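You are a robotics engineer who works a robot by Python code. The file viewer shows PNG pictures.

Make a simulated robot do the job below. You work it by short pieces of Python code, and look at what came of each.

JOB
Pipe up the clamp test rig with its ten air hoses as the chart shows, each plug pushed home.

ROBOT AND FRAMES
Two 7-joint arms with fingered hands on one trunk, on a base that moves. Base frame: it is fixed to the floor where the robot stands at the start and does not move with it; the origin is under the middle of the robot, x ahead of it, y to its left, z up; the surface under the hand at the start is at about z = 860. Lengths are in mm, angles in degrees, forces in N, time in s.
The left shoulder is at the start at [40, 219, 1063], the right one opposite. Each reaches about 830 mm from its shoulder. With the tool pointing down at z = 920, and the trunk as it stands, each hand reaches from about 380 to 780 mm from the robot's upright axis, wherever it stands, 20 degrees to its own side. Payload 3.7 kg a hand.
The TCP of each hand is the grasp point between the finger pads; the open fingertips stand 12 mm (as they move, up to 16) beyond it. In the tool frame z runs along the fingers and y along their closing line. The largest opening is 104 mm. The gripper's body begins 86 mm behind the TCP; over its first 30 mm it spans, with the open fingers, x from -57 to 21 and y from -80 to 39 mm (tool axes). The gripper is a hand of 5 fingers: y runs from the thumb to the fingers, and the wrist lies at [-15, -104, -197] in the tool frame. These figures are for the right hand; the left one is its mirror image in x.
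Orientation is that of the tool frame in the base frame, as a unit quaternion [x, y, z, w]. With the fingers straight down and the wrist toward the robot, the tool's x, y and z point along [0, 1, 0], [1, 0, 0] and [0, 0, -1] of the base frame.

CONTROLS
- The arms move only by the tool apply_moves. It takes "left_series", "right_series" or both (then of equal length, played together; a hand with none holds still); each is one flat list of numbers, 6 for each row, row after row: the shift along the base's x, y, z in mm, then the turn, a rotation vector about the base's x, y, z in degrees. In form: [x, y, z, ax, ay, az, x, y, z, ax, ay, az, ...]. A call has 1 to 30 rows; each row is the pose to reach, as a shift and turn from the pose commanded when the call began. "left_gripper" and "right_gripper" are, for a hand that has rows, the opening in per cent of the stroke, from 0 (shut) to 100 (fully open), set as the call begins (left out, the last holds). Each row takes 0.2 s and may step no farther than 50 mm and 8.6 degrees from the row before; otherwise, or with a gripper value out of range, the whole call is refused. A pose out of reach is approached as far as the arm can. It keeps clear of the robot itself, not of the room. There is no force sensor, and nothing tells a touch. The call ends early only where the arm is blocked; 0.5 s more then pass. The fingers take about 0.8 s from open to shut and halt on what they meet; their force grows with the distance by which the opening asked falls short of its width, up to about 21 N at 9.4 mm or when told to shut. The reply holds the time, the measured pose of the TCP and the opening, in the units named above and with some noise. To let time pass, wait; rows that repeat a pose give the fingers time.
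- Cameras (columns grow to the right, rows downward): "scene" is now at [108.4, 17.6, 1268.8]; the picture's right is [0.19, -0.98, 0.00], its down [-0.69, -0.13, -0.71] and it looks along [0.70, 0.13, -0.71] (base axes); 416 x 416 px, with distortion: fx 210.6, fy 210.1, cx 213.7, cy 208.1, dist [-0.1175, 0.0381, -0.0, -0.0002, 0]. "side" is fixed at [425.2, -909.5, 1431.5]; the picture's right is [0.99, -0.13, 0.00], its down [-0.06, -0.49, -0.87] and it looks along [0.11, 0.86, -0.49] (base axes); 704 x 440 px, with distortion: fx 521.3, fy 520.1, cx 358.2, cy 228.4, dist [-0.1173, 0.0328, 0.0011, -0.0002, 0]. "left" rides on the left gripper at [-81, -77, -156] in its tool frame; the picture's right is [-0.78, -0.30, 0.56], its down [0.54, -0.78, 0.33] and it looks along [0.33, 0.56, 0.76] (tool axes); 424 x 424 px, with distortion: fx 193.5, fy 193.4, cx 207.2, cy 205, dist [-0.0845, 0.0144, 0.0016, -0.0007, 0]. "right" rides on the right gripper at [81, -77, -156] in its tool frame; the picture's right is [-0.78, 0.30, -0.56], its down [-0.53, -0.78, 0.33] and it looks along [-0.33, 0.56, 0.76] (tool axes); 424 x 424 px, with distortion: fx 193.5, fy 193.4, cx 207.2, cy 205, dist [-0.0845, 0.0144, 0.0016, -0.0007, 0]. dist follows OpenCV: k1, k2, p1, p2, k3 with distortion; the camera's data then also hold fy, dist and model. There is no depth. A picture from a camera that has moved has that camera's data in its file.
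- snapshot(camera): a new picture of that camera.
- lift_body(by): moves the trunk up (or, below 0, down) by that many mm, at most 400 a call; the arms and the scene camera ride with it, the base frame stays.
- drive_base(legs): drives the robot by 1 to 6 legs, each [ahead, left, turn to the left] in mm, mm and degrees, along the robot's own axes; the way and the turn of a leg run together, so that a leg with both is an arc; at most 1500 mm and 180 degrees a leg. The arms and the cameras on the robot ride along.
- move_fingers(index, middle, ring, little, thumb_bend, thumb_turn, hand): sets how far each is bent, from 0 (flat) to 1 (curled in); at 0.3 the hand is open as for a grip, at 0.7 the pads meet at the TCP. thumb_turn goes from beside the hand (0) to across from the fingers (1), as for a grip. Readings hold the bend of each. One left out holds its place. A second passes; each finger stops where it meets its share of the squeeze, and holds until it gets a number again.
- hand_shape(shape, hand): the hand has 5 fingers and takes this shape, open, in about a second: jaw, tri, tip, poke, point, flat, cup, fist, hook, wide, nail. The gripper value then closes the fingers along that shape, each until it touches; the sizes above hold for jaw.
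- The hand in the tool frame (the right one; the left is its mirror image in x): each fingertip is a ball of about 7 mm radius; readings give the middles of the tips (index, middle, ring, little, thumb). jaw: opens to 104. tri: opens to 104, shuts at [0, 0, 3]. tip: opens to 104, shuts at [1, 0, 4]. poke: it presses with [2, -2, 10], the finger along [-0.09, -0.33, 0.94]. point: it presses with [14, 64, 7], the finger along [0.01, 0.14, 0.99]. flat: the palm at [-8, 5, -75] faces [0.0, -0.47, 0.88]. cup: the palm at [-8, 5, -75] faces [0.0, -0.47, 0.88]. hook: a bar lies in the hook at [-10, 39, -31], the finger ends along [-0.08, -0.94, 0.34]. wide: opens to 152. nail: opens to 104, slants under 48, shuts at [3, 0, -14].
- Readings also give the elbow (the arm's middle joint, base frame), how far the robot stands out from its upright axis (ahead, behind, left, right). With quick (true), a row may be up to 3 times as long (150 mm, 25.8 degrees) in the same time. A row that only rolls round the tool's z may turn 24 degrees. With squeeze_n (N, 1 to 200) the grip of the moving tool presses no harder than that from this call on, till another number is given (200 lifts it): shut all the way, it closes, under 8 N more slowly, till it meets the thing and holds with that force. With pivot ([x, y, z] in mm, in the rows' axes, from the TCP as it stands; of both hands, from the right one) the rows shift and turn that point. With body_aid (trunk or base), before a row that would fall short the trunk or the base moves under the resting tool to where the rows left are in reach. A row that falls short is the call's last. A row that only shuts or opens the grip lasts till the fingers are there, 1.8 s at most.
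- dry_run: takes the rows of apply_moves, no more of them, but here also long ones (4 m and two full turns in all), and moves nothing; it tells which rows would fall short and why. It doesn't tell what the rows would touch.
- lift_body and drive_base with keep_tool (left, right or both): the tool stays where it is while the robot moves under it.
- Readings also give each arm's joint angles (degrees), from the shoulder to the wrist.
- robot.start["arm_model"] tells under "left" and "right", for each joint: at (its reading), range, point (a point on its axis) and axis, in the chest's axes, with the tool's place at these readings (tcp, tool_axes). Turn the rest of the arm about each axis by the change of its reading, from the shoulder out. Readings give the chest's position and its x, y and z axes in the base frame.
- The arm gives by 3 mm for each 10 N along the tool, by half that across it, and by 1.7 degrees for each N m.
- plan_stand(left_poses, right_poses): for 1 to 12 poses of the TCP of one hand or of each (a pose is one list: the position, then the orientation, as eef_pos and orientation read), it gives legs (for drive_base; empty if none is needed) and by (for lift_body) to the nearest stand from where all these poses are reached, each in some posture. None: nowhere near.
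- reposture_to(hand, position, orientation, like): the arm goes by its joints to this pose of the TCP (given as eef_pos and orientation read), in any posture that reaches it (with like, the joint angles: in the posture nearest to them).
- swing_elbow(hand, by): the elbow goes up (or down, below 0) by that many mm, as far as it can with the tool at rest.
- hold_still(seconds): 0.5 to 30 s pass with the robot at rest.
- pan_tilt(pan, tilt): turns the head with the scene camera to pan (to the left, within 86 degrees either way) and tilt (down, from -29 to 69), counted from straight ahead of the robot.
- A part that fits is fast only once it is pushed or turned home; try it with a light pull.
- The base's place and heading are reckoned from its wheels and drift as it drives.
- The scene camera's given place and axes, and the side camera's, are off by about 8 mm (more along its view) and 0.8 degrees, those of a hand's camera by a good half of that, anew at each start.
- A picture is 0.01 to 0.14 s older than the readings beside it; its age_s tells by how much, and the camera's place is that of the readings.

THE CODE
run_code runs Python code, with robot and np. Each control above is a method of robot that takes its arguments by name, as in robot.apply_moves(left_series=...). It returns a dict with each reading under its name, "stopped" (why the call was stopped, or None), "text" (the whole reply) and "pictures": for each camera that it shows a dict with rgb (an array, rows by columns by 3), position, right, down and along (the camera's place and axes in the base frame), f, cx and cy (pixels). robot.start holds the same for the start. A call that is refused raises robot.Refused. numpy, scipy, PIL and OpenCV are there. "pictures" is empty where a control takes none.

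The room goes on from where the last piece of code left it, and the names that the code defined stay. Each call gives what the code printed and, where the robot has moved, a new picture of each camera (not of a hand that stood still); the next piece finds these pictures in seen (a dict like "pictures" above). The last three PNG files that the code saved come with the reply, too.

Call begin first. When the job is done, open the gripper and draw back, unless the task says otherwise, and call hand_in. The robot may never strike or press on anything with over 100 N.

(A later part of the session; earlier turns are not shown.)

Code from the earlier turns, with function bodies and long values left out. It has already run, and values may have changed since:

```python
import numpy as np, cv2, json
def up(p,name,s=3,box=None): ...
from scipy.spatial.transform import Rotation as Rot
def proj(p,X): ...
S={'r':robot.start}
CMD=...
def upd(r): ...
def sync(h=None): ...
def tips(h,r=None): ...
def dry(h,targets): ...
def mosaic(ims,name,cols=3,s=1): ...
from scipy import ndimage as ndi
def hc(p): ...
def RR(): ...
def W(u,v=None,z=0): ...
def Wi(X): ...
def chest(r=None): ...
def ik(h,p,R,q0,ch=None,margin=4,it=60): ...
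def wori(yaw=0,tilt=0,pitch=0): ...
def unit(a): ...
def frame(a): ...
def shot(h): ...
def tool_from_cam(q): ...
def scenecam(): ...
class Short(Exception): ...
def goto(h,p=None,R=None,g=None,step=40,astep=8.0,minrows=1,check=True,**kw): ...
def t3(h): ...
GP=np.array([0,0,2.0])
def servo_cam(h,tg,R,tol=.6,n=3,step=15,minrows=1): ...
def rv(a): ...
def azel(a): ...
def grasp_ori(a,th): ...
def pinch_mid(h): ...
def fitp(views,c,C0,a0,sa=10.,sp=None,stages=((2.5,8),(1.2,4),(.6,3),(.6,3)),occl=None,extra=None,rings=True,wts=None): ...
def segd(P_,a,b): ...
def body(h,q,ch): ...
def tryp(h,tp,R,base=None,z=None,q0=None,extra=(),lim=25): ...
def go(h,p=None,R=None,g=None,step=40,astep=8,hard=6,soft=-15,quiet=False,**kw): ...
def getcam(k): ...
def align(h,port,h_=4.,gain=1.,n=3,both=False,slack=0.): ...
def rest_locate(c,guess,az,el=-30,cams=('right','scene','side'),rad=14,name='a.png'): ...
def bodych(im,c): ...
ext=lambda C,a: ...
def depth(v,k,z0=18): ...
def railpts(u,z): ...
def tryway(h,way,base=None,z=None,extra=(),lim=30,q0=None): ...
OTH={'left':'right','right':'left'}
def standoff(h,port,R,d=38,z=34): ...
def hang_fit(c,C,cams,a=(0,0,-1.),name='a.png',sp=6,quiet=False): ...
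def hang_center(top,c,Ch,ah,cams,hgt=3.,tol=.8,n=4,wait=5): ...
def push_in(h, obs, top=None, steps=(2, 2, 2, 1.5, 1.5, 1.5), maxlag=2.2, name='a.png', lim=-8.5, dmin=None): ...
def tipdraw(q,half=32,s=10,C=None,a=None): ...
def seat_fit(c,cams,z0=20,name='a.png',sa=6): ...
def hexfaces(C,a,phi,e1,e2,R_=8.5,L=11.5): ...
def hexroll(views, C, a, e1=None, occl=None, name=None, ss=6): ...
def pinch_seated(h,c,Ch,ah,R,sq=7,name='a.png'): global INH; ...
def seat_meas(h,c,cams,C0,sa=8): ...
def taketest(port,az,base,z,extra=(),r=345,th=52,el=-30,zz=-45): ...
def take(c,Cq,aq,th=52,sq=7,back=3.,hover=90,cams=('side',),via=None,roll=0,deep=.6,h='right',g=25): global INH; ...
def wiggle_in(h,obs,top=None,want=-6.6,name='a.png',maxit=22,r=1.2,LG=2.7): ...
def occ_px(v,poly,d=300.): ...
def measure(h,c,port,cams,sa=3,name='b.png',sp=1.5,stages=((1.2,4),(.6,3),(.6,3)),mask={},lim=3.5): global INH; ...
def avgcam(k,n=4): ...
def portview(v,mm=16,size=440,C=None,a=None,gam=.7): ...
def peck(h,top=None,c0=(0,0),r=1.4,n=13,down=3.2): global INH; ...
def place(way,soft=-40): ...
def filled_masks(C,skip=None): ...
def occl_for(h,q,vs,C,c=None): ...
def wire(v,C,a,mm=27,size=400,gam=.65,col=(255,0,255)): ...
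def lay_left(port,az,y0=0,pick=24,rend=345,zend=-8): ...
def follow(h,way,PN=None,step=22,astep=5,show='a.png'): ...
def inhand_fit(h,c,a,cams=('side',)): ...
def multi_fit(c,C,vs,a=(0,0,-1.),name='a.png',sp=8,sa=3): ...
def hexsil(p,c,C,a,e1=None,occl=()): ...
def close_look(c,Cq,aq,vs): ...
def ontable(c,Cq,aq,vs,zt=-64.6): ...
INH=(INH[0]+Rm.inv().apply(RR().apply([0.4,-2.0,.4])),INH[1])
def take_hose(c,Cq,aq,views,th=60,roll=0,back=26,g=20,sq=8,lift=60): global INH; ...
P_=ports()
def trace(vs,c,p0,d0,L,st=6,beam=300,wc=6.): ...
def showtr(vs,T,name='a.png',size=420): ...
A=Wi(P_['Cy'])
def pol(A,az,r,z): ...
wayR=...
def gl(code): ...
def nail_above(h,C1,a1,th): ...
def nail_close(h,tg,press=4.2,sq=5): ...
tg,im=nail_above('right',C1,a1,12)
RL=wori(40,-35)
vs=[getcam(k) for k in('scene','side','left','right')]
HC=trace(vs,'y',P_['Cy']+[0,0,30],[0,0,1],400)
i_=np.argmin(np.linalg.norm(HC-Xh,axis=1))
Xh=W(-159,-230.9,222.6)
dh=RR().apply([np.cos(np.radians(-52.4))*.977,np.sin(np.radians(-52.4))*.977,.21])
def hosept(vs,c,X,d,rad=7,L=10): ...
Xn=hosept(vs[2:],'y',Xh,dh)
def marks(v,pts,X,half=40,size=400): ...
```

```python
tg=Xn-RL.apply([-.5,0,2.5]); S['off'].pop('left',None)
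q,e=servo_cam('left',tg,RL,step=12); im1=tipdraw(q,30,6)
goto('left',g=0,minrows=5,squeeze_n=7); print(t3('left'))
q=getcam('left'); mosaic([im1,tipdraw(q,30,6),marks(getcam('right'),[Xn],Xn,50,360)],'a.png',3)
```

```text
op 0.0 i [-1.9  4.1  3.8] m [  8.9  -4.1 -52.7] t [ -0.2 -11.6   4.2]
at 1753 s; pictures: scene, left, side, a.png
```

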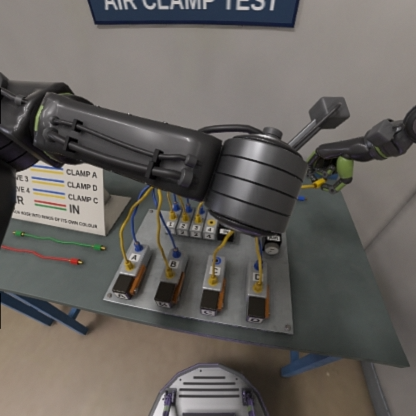

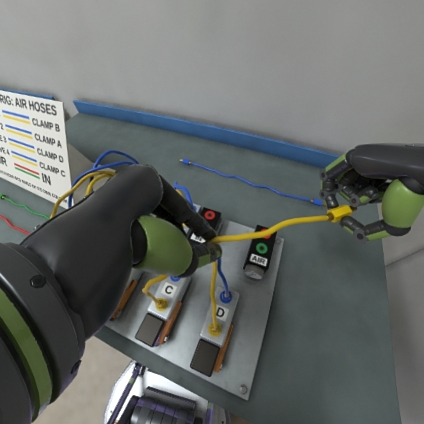

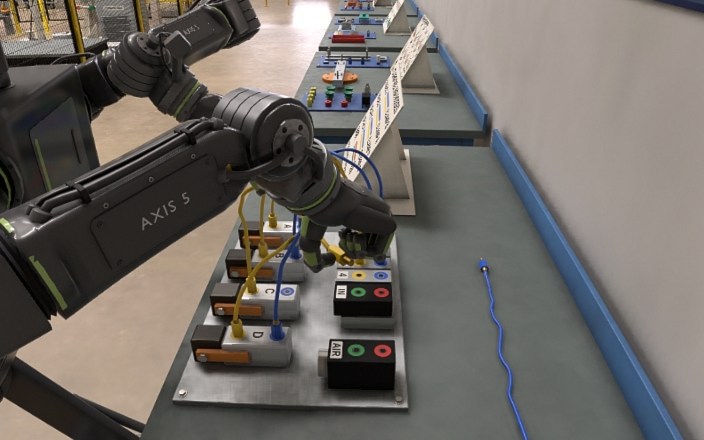

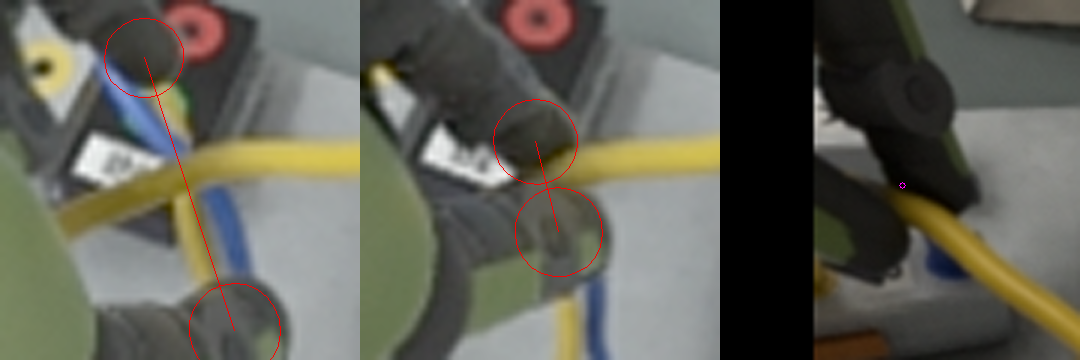

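```python
follow('right',[(*pol(A,-51,245,160),38,25),(*pol(A,-51,215,118),38,42),(*pol(A,-51,190,98),38,55)],step=12,astep=3,show='b.png')
goto('right',g=36,minrows=5)
R=CMD['right'][1]; goto('right',CMD['right'][0]+R.apply([0,0,-45]),step=15)
go('right',W(*pol(A,-51,250,110)),wori(38,25),step=20)
upd(robot.hand_shape(shape='tip',hand='right')); sync(); goto('right',g=25,minrows=3)
upd(robot.hold_still(seconds=6)); print(t3('left'))
mosaic([hc(shot('left'))['rgb'],hc(shot('right'))['rgb']],'a.png',2,2)
```

```text
27.0 27.0 27.0 
op 0.0 i [-1.9  4.1  3.8] m [  9.   -2.8 -57.5] t [ -0.2 -11.6   4.2]
at 1772 s; pictures: scene, right, side, b.png, a.png
```

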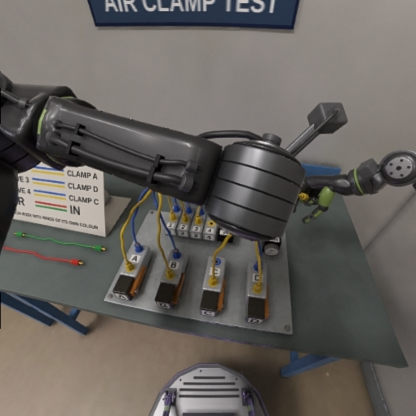

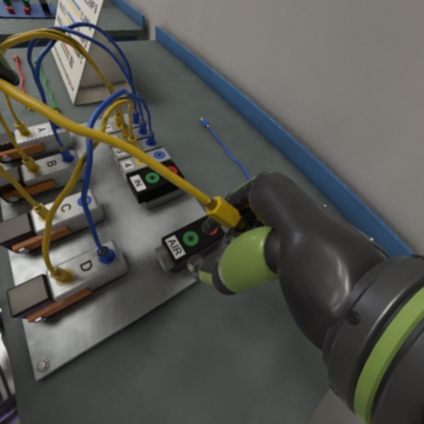

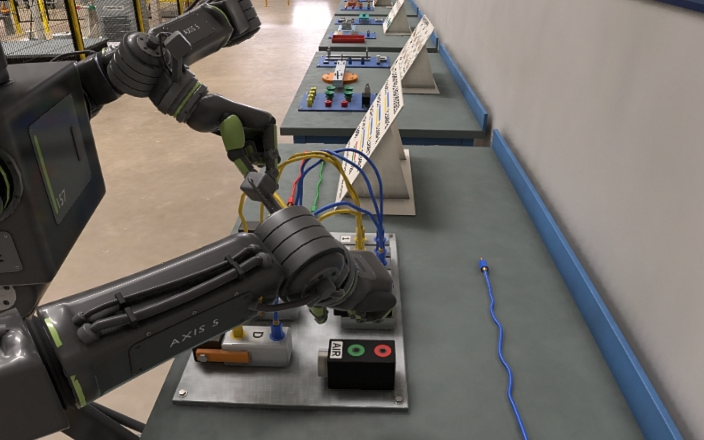

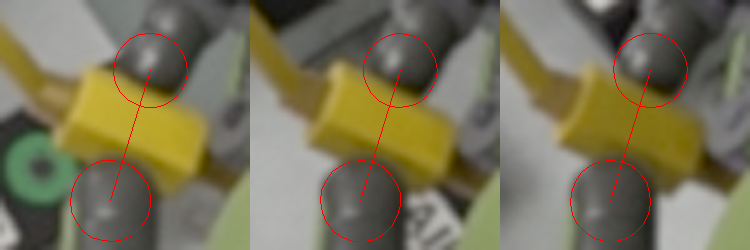

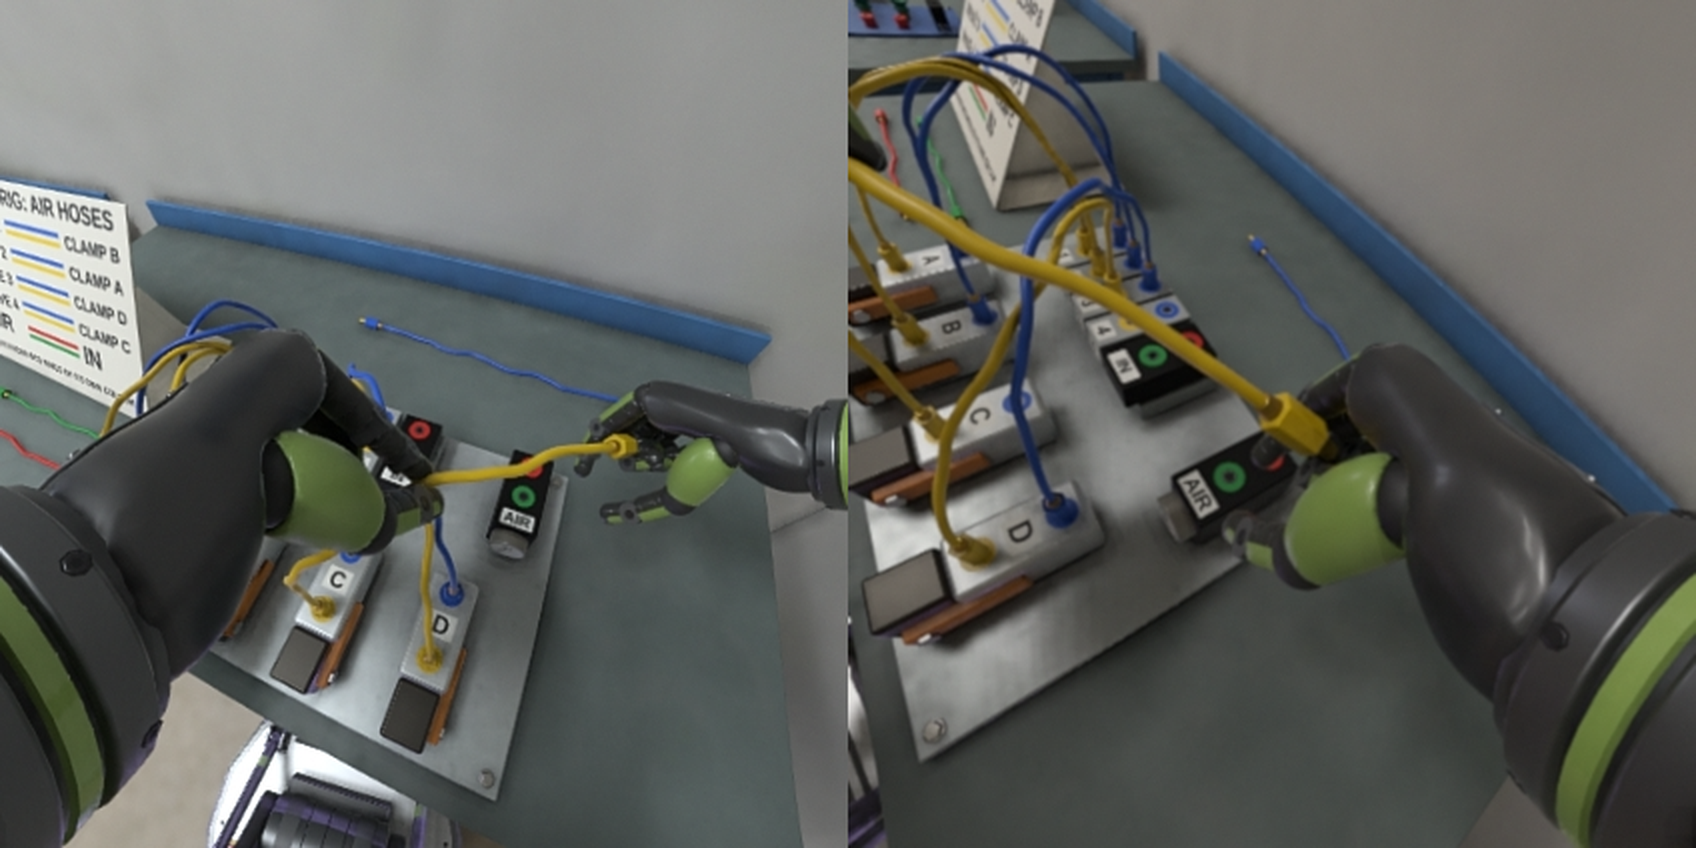

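```python
go('right',W(*pol(A,-51,310,105)),wori(38,25),step=15)
upd(robot.hold_still(seconds=6))
Cq,aq,vs=rest_locate('y',W(*pol(A,-52,245,155)),-52,-35,cams=('right','left'),rad=16)
upd(robot.hold_still(seconds=1))
Cq,aq,vs=rest_locate('y',Cq,*azel(aq),cams=('right','left'),rad=10)
```

```text
rest [ -77.1 -325.7  117.1] (np.float64(-51.3), np.float64(-58.8)) [0.4 0.4] 0.152
rest [ -77.1 -325.7  117. ] (np.float64(-51.2), np.float64(-58.9)) [0.5 0.5] 0.15
at 1780 s; pictures: scene, right, side, a.png
```

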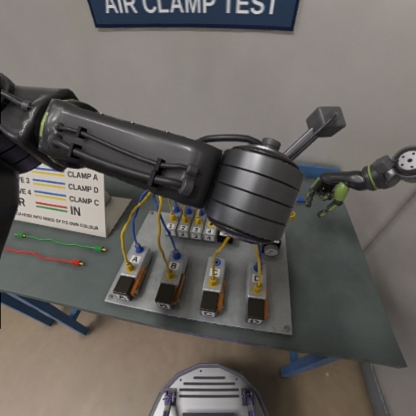

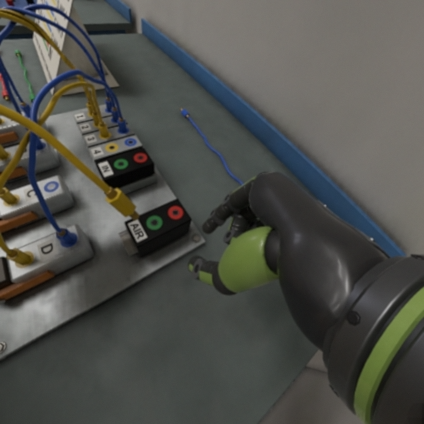

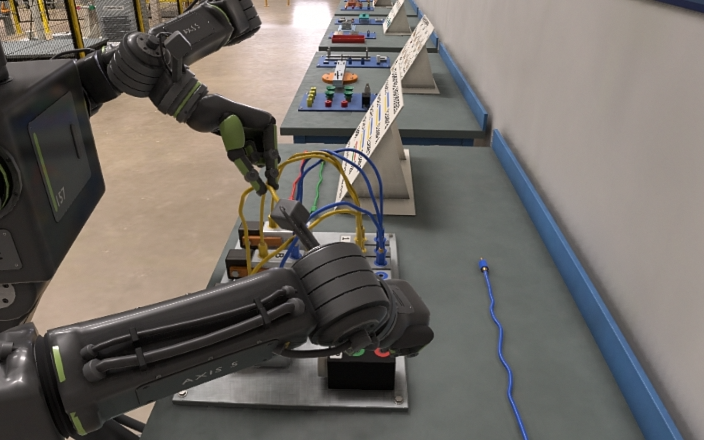

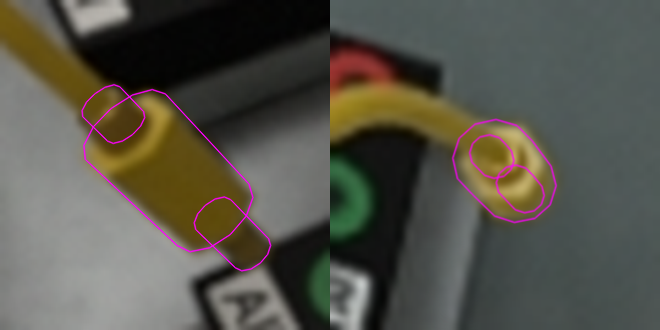

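```python
R=grasp_ori(aq,48); out=RR().apply([np.cos(np.radians(-51)),np.sin(np.radians(-51)),0])
go('right',Cq+out*70+[0,0,25],R,step=15)
go('right',Cq+out*28+[0,0,15],R,step=15)
v2=getcam('right'); vs=[v2,getcam('left'),vs[0]]; Cq,aq,e=fitp(vs,'y',Cq,aq,sa=3); print(Wi(Cq),azel(aq),round(e,3)); e1=np.cross([0,0,1],aq)
hexsil(v2,'y',Cq,aq,e1); hexsil(vs[2],'y',Cq,aq,e1); f=hexroll([v2,vs[2]],Cq,aq,e1=e1,name='b.png'); mosaic([wire(v,Cq,aq,size=330) for v in vs],'a.png',3)
```

```text
[ -77.1 -326.7  118.7] (np.float64(-50.9), np.float64(-59.4)) 0.149
outline: flat at -30.0 ratio 1.3 [1.0, 1.0, 1.0, 1.1, 1.1, 1.1, 1.2, 1.2, 1.3, 1.3, 1.2, 1.1]
outline: flat at -25.0 ratio 1.37 [1.0, 1.0, 1.0, 1.1, 1.2, 1.3, 1.4, 1.4, 1.3, 1.2, 1.1, 1.0]
flat at -18.0 [(-21.0, 12.9), (-12.0, 15.8)]
at 1782 s; pictures: scene, right, side, b.png, a.png
```

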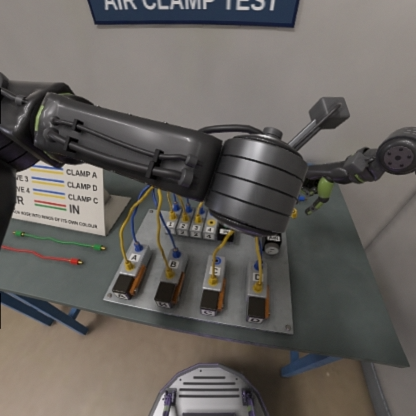

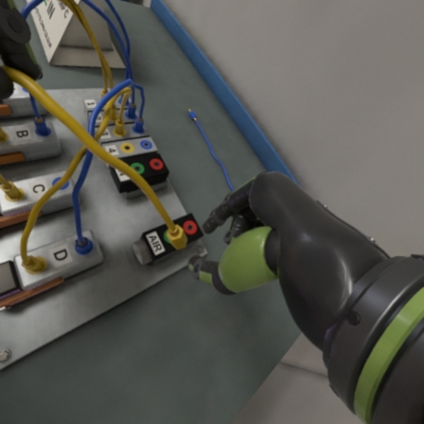

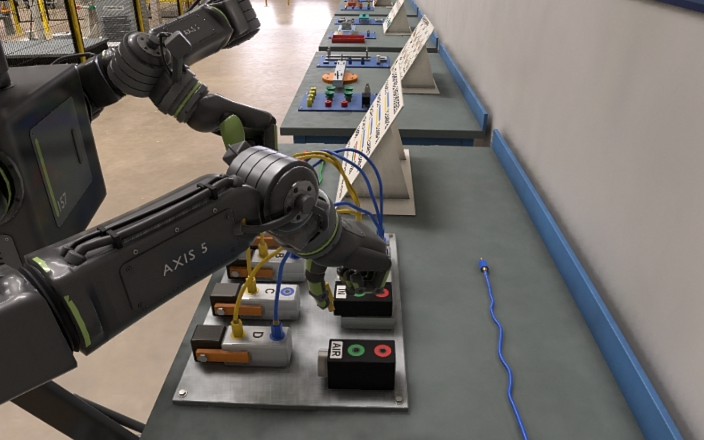

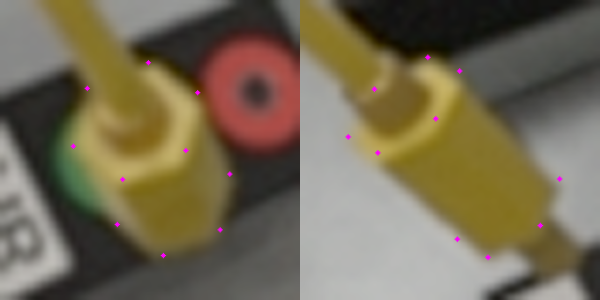

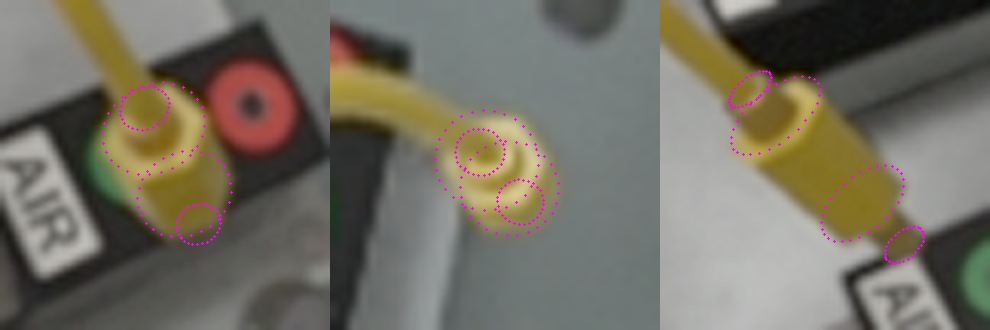

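```python
Cq=W(-77.2,-326.2,117.4)
def handgap(tp,R,h='right'):
    ch=chest(); q,e,pts=ik(h,tp,R,S['r'][h+'_joint angles'],ch); B=body(h,q,ch); O=body(OTH[h],S['r'][OTH[h]+'_joint angles'],ch)
    return min((round(float(segd(np.linspace(a,b,12),a2,b2).min()-r-r2)),n,n2) for n,(a,b,r) in B.items() for n2,(a2,b2,r2) in O.items())
for roll in(-23,37):
  for th in (52,46):
    R=Rot.from_rotvec(-aq*np.radians(roll))*grasp_ori(aq,th); print(roll,th,handgap(Cq-R.apply(GP),R),handgap(Cq+[0,0,12]+R.apply([0,0,-22]),R),tryp('right',Cq-R.apply(GP),R,q0=S['r']['right_joint angles']),dry('right',[(Cq-R.apply(GP),R)])['text'][:40])
for yaw in (30,40,50,60):
    R=wori(yaw,38); print(yaw,tryp('right',P_['4y']+[0,0,20]-R.apply(GP),R,q0=S['r']['right_joint angles'],lim=30))
```

```text
-23 52 (42, 'cam', 'thumb') (57, 'cam', 'thumb') clear j4=130 every row is in reach
right fingertips a
-23 46 (61, 'cam', 'thumb') (76, 'cam', 'cam') clear j4=129 every row is in reach
right fingertips a
37 52 (100, 'cam', 'thumb') (99, 'cam', 'cam') clear j4=90 every row is in reach
right fingertips a
37 46 (115, 'cam', 'thumb') (118, 'cam', 'cam') clear j4=86 every row is in reach
right fingertips a
30 blk:knuck22 Db3b:cam26 j4=91
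40 blk:knuck24 Db3b:knuck29 j4=83
50 Db3b:knuck21 blk:knuck25 j4=74
60 Db3b:knuck12 blk:knuck27 j4=63
at 1783 s; pictures: scene, side
```

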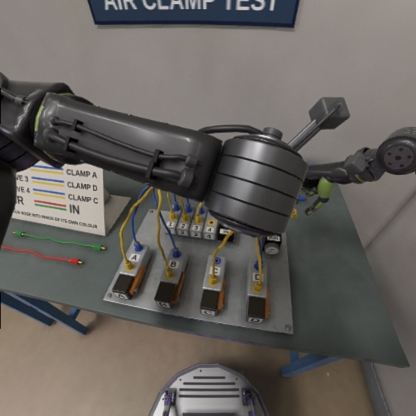

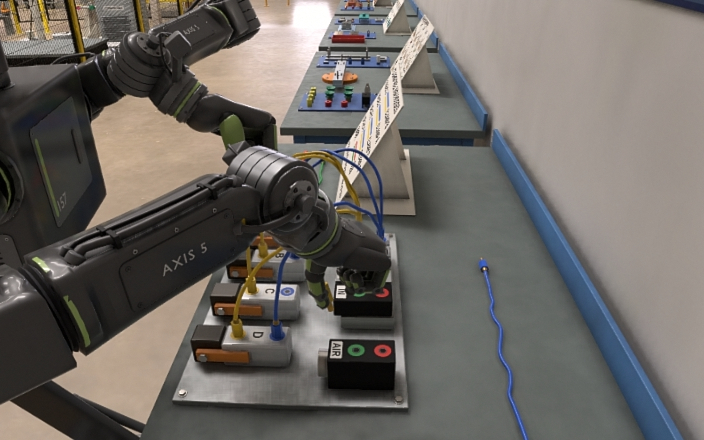

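```python
def air_pre(c,Cq,aq,roll,th=50,g=25,h='right',back=3.,deep=.6,cams=('left',),old=()):
    O=lambda a:Rot.from_rotvec(-a*np.radians(roll))*grasp_ori(a,th)
    R=O(aq); n=np.array([np.sin(np.radians(th)),0,np.cos(np.radians(th))]); G=np.array([1.,0,3.7])-deep*n
    go(h,Cq-back*aq-R.apply(G+26*n),R,step=12,astep=5,g=g)
    upd(robot.hold_still(seconds=1.5))
    q=getcam(h); t,Rm=tool_from_cam(q); S['off'][h]=np.clip(CMD[h][0]-t,-4,4); vs=[q]+[getcam(k) for k in cams]+list(old)
    C1,a1,e=fitp(vs,c,Cq,aq,sa=2,sp=np.array([2,2,2.])); print('refit',rv(C1-Cq),azel(a1),round(e,3))
    ims=[wire(v,C1,a1,size=300) for v in vs[:2]]
    if np.linalg.norm(C1-Cq)>6: mosaic(ims,'a.png'); raise Short('plug moved')
    R=O(a1); tg=C1-back*a1-R.apply(G); q,e=servo_cam(h,tg,R,tol=.6,n=4,step=7); t,Rm=tool_from_cam(q); print('resid',Rm.inv().apply(tg-t))
    ims+=[tipdraw(q,30,5,C1,a1)]+[wire(getcam(k),C1,a1,size=300) for k in cams]; mosaic(ims,'a.png',4); return C1,a1
def air_close(C1,a1,h='right',sq=8):
    global INH
    q=getcam(h); t,Rm=tool_from_cam(q); goto(h,g=0,minrows=5,squeeze_n=sq); print(t3(h))
    INH=(Rm.inv().apply(C1-t),Rm.inv().apply(a1)); INH[0][1]=pinch_mid(h)[1]; print(INH)
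    q=getcam(h); t,Rm=tool_from_cam(q); return tipdraw(q,30,5,t+Rm.apply(INH[0]),Rm.apply(INH[1]))
C1,a1=air_pre('y',Cq,aq,-23,old=(vs[2],))
```

```text
refit [ 0.2  0.1 -0.6] (np.float64(-49.3), np.float64(-61.7)) 0.167
resid [ 0.1 -0.3 -0.7]
at 1789 s; pictures: scene, right, side, a.png
```

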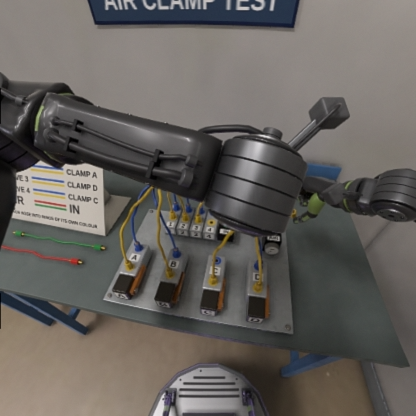

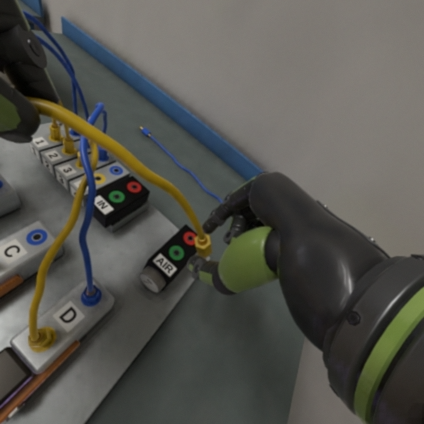

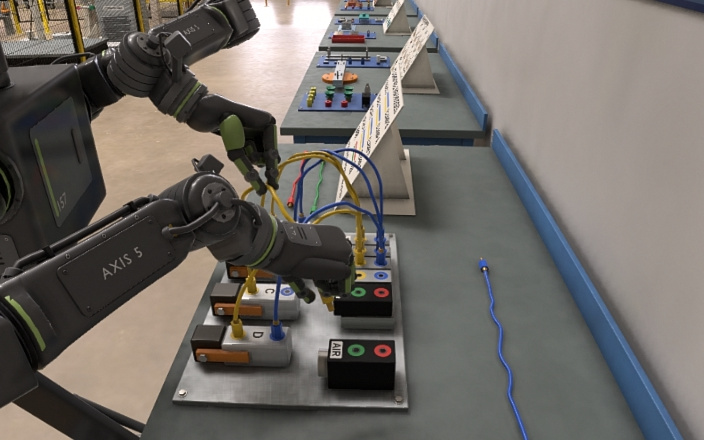

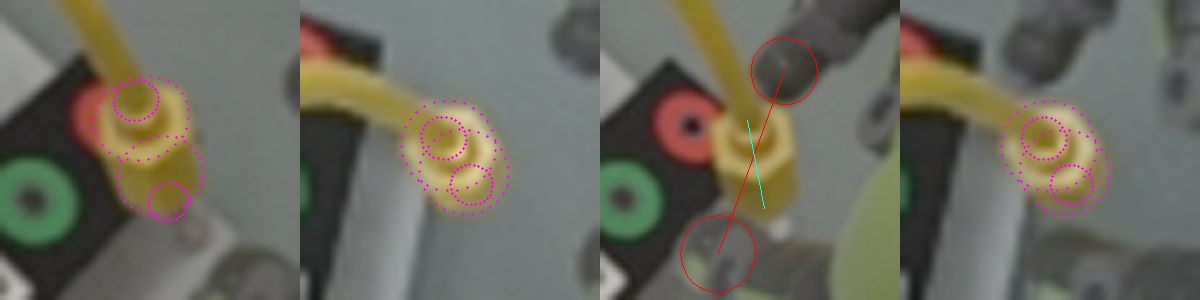

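```python
im=air_close(C1,a1); T=tips('right'); print('d',np.linalg.norm(T[0]-T[4]))
im2=wire(getcam('left'),C1,a1,size=300); mosaic([im,im2],'a.png',2)
```

```text
op 9.9 i [ 1.1 10.5  4. ] m [ -8.8  -3.6 -56.3] t [  0.2 -12.3   2.3]
(array([-1.2, -0.9,  4.8]), array([-0.6,  0. ,  0.8]))
d 22.880996481796853
at 1790 s; pictures: scene, right, side, a.png
```

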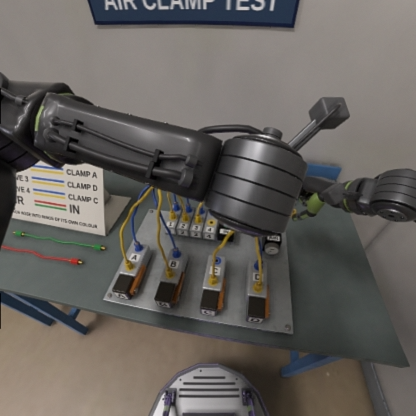

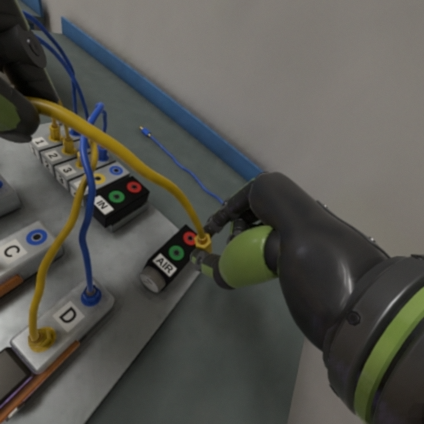

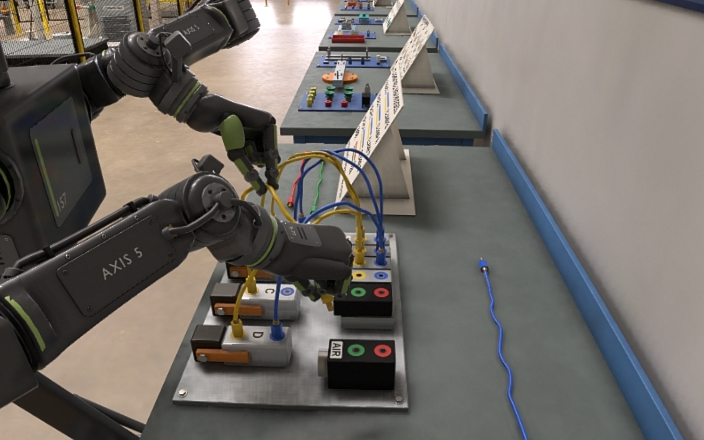

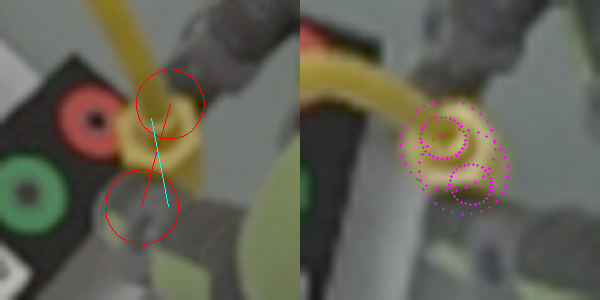

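```python
goto('left',g=40,minrows=5)
go('left',CMD['left'][0]+RL.apply([0,0,-45]),step=15)
go('left',W(-200,-60,320),wori(10,-30))
go('left',W(-60,80,290),wori(-30,-8,12))
go('left',W(10,118,170),wori(-45,0,22),step=25)
go('left',W(10,120,60),wori(-45,0,22),step=20,g=25)
print(t3('right'))
sc=scenecam(); up(sc['rgb'][130:330,80:380],'a.png',4)
```

```text
near left chart:palmB12
op 9.3 i [ 1.1 10.5  4. ] m [ -8.6  -1.9 -59. ] t [  0.3 -12.3   3. ]
at 1801 s; pictures: scene, left, side, a.png
```

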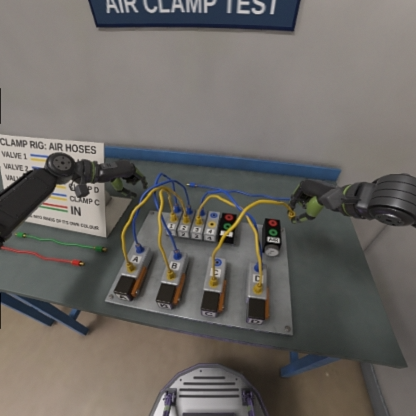

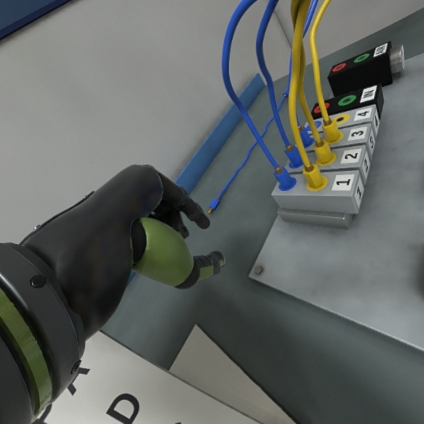

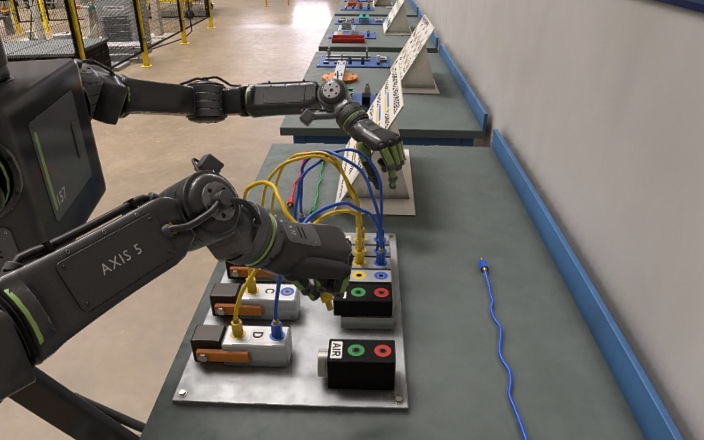

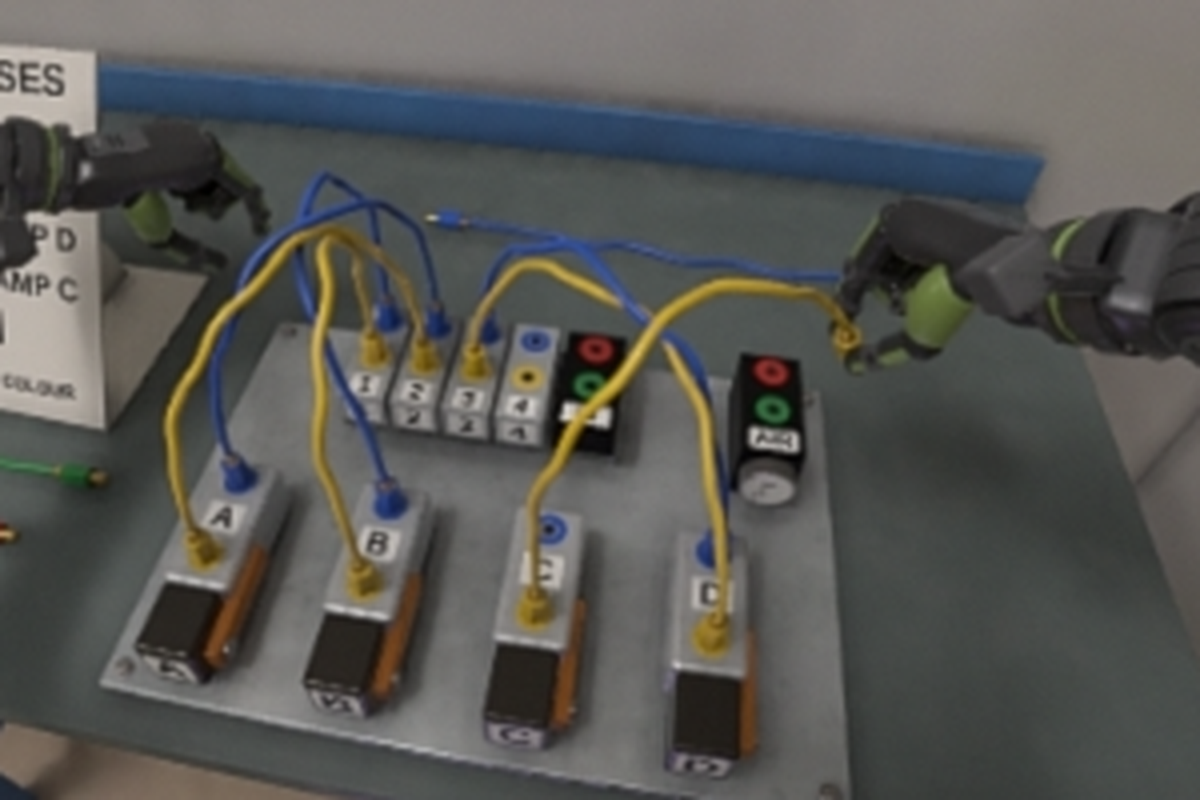

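```python
vs=[getcam(k) for k in('scene','side','left','right')]
for nm,c_ in (('3b','b'),('3y','y')):
    H_=trace(vs,c_,P_[nm]+[0,0,30],[0,0,1],400); print(nm,np.array([Wi(x) for x in H_[::4]]).round().astype(int).tolist()); globals()['H'+nm]=H_
showtr(vs[:3],np.vstack([H3b,H3y]))
```

```text
3b [[0, -80, 30], [-3, -81, 53], [-2, -88, 76], [-11, -97, 96], [-23, -107, 114], [-40, -117, 128], [-50, -133, 143], [-61, -150, 155], [-77, -167, 161], [-95, -183, 161], [-112, -197, 153], [-123, -218, 150], [-132, -234, 135], [-143, -243, 116], [-151, -251, 95], [-152, -256, 72], [-155, -263, 49]]
3y [[-38, -80, 30], [-38, -82, 54], [-38, -92, 76], [-40, -107, 94], [-39, -122, 113], [-48, -137, 128], [-68, -147, 137], [-86, -160, 142], [-95, -182, 146], [-104, -204, 149], [-118, -219, 160], [-116, -230, 181], [-116, -252, 187], [-121, -275, 193], [-130, -292, 207], [-143, -306, 221], [-158, -312, 238]]
at 1801 s; pictures: a.png
```

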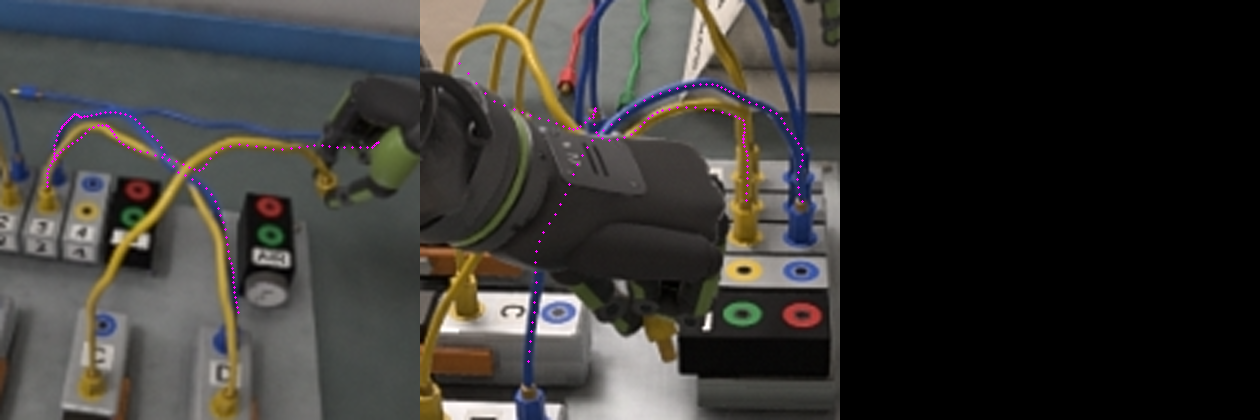

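```python
port=P_['4y']; COL='y'
place([(-55,-295,120,22,160),(-25,-240,112,30,172),(-12,-185,90,38,180),(-18,-145,66,43,180),(-38,-120,46,44,180)])
vs=[getcam(k) for k in('right','left','scene','side')]
t,R=tool_from_cam(vs[0]); C=t+R.apply(INH[0]); a=R.apply(INH[1])
mosaic([wire(v,C,a,size=330) for v in vs],'a.png',4); up(vs[3]['rgb'][120:400,180:480],'b.png',3)
```

```text
22.8 22.8 24.0 24.4 24.4
at 1808 s; pictures: scene, right, side, a.png, b.png
```

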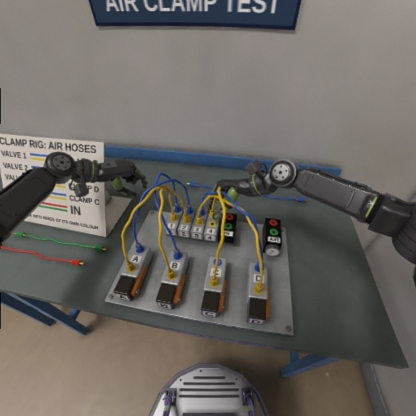

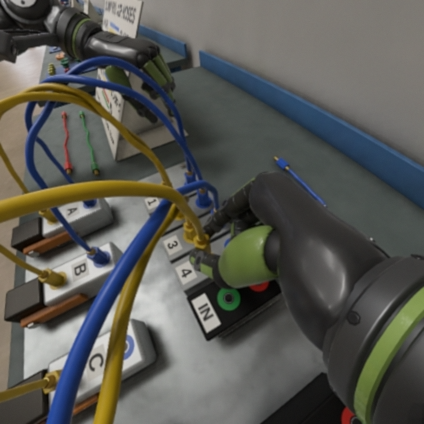

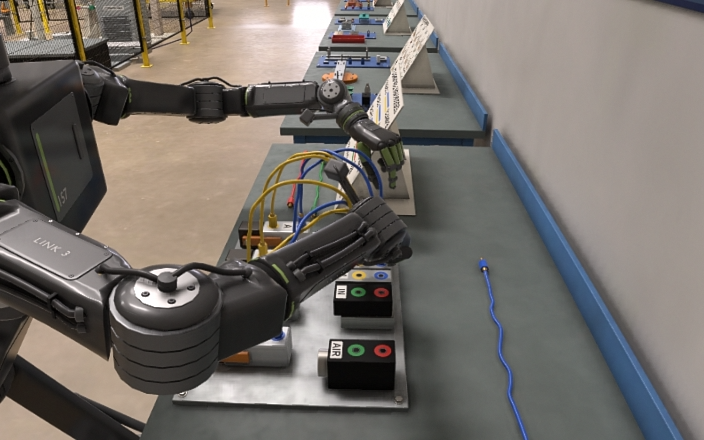

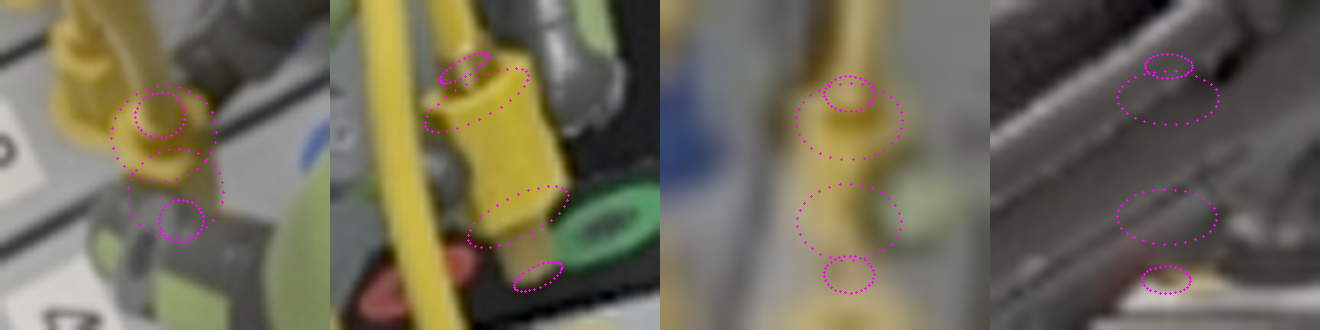

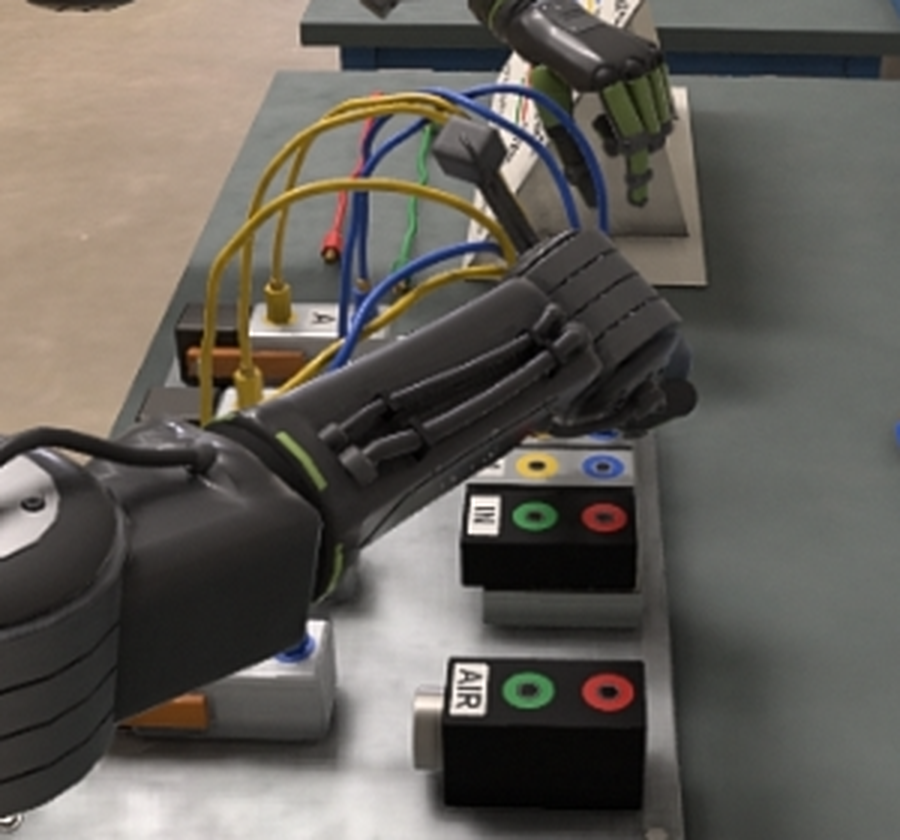

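```python
place([(-38,-120,44,49,180)])
C,a=measure('right','y',port,('right','left','scene'),name='a.png')
align('right',port,8,1.)
C,a=measure('right','y',port,('right','left','scene'),name='b.png'); print(t3('right'))
```

```text
24.6 
meas tip-port [-2.2  3.9 22.1] lean [-0.6  7.3] moved [0.2 1.1 2. ] was tip [-2.3 -0.4 19.9] e 0.222 [1, 0, 0]
meas tip-port [-0.7 -2.1  7.4] lean [-1.3 -3.8] moved [-0.6 -0.5  0.4] was tip [0.6 0.1 7. ] e 0.219 [0, 0, 0]
op 10.5 i [ 0.8 11.   4.5] m [ -8.6  -1.9 -59. ] t [  0.6 -13.5   2.8]
at 1811 s; pictures: scene, right, side, a.png, b.png
```

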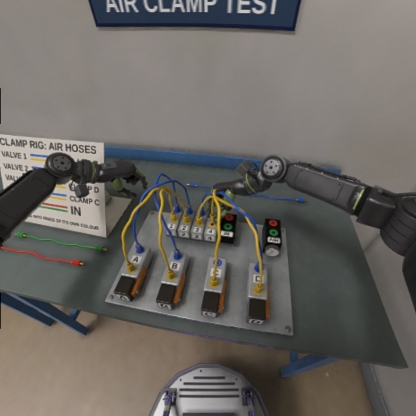

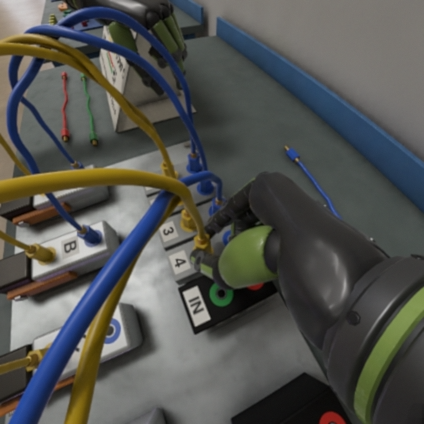

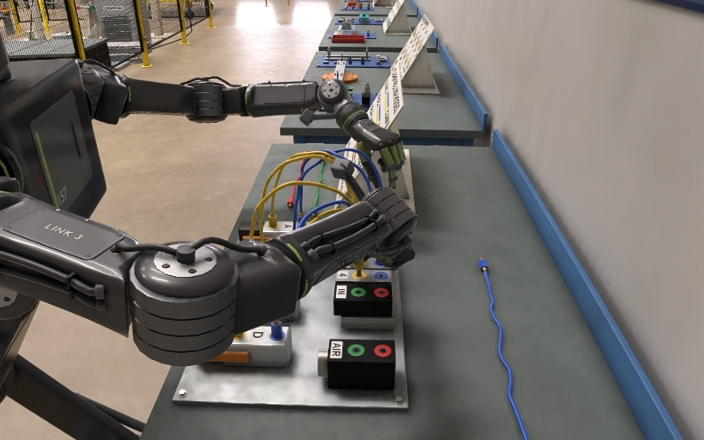

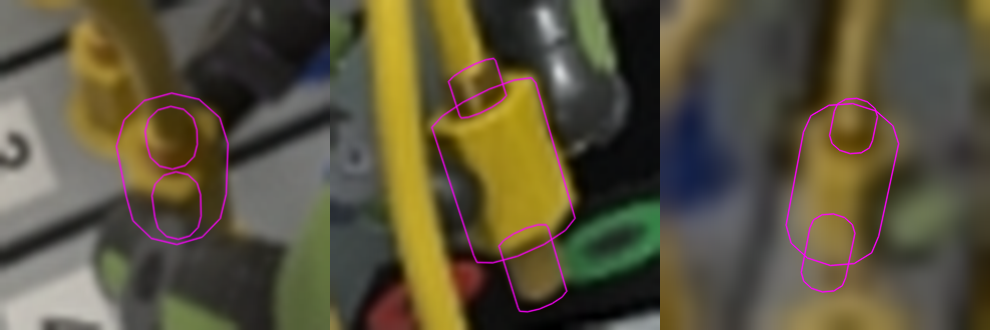

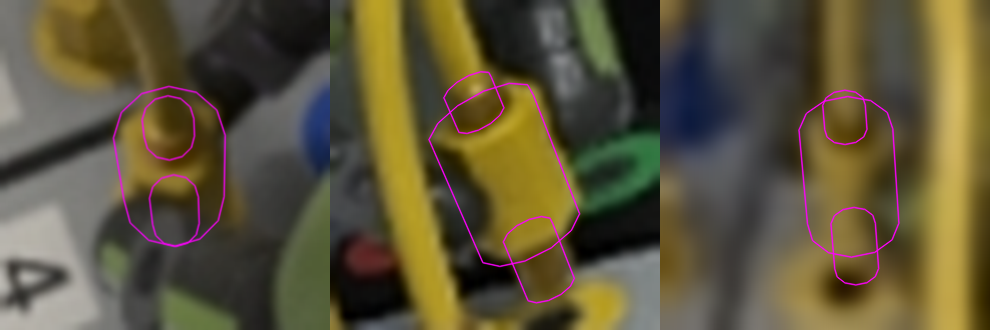

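```python
align('right',port,4,1.)
vs=[getcam(k) for k in('right','left','scene','side')]
t,R=tool_from_cam(vs[0]); C=t+R.apply(INH[0]); a=R.apply(INH[1])
def wirep(v,C,a,size=380,mm=24):
    X=(C+port)/2-[0,0,2]; hp=int(np.clip(round(mm*v['f']/((X-v['position'])@v['along'])),8,45)); s=size/(2*hp); u=proj(v,X)[0].astype(int); b=u-hp
    P=np.pad(v['rgb'],((60,60),(60,60),(0,0))); g=np.clip((P[b[1]+60:b[1]+60+2*hp,b[0]+60:b[0]+60+2*hp]/255.)**.65*255,0,255).astype(np.uint8); im=cv2.resize(g,(size,size),interpolation=cv2.INTER_CUBIC).copy()
    f=lambda X:np.round((proj(v,X)-b+.5)*s).astype(np.int32); an=np.linspace(0,2*np.pi,24); e1,e2=frame(a); ci=np.outer(np.cos(an),e1)+np.outer(np.sin(an),e2); c0=np.c_[np.cos(an),np.sin(an),0*an]
    for s_,r_ in((-11.5,8.2),(11.5,8.2),(24,4)):
        for x in f(C+s_*a+r_*ci): cv2.circle(im,tuple(x.tolist()),1,(255,0,255),-1)
    for r_ in(4.5,12):
        for x in f(port+r_*c0): cv2.circle(im,tuple(x.tolist()),1,(0,255,255),-1)
    return im
mosaic([wirep(v,C,a) for v in vs],'a.png',4); print([(v.get('fit') or [0])[0] for v in vs],rv(C+24*a-port))
```

```text
[1, 0, 0, 5] [ 0.4 -0.1  4.9]
at 1813 s; pictures: scene, right, side, a.png
```

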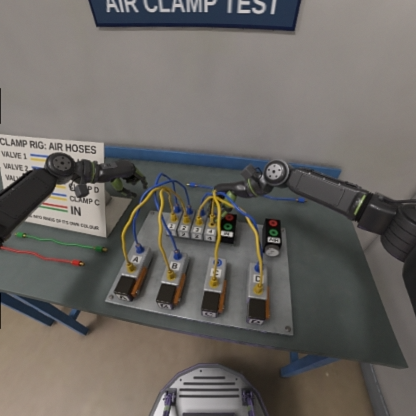

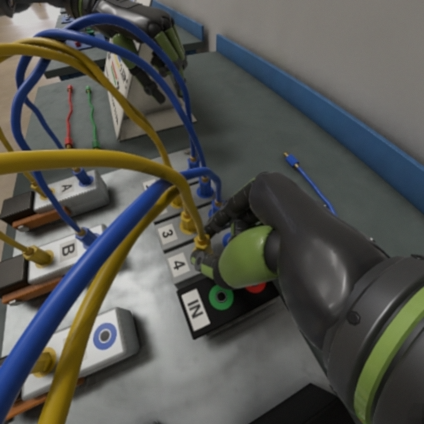

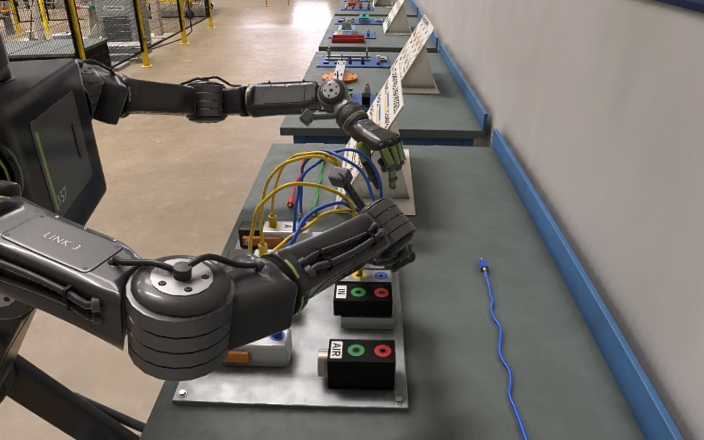

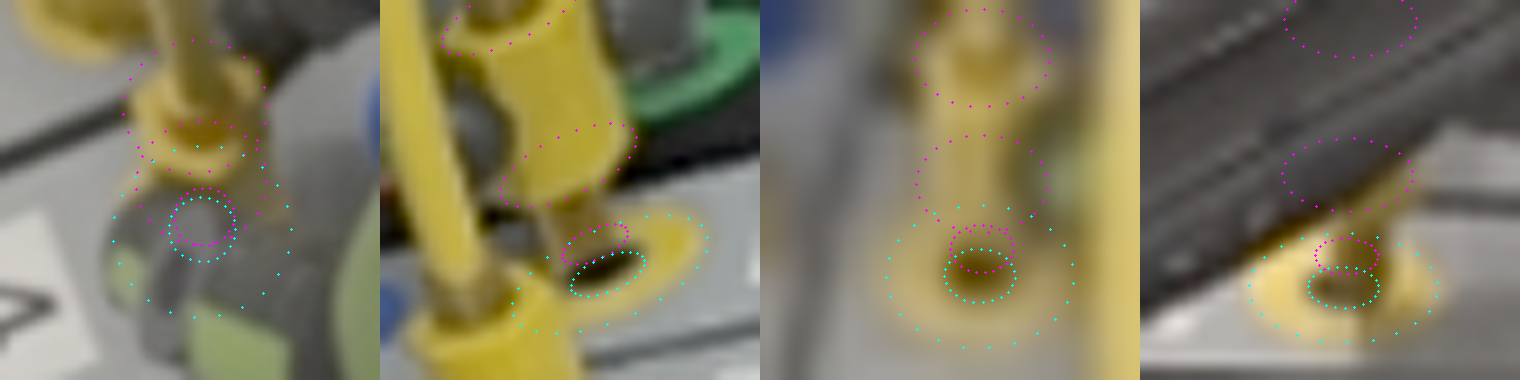

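```python
ok=peck('right',None)
if ok: print(wiggle_in('right',('left',)))
```

```text
peck IN [-0.3  0. ]->[0.4 1.4 0. ] d24 | [-0.1  1.1]->[-0.6  2.  -3. ] d25
in: [ 0.3  1.  -4.2] l0.8 d24.8 | [-0.3  0.3 -6. ] l1.0 d26.3 | [ 0.   0.  -6.2] l2.5 d25.4 | [ 0.5  1.  -6.4] l2.5 d24.2 | [ 0.7  0.  -6.5] l2.6 d24.2 | [ 0.7  0.  -6.5] l2.7 d24.2 | [-0.4  0.1 -7. ] l2.2 d24.2
(-7.0, 2.2, 24.2)
at 1822 s; pictures: scene, right, side, a.png
```

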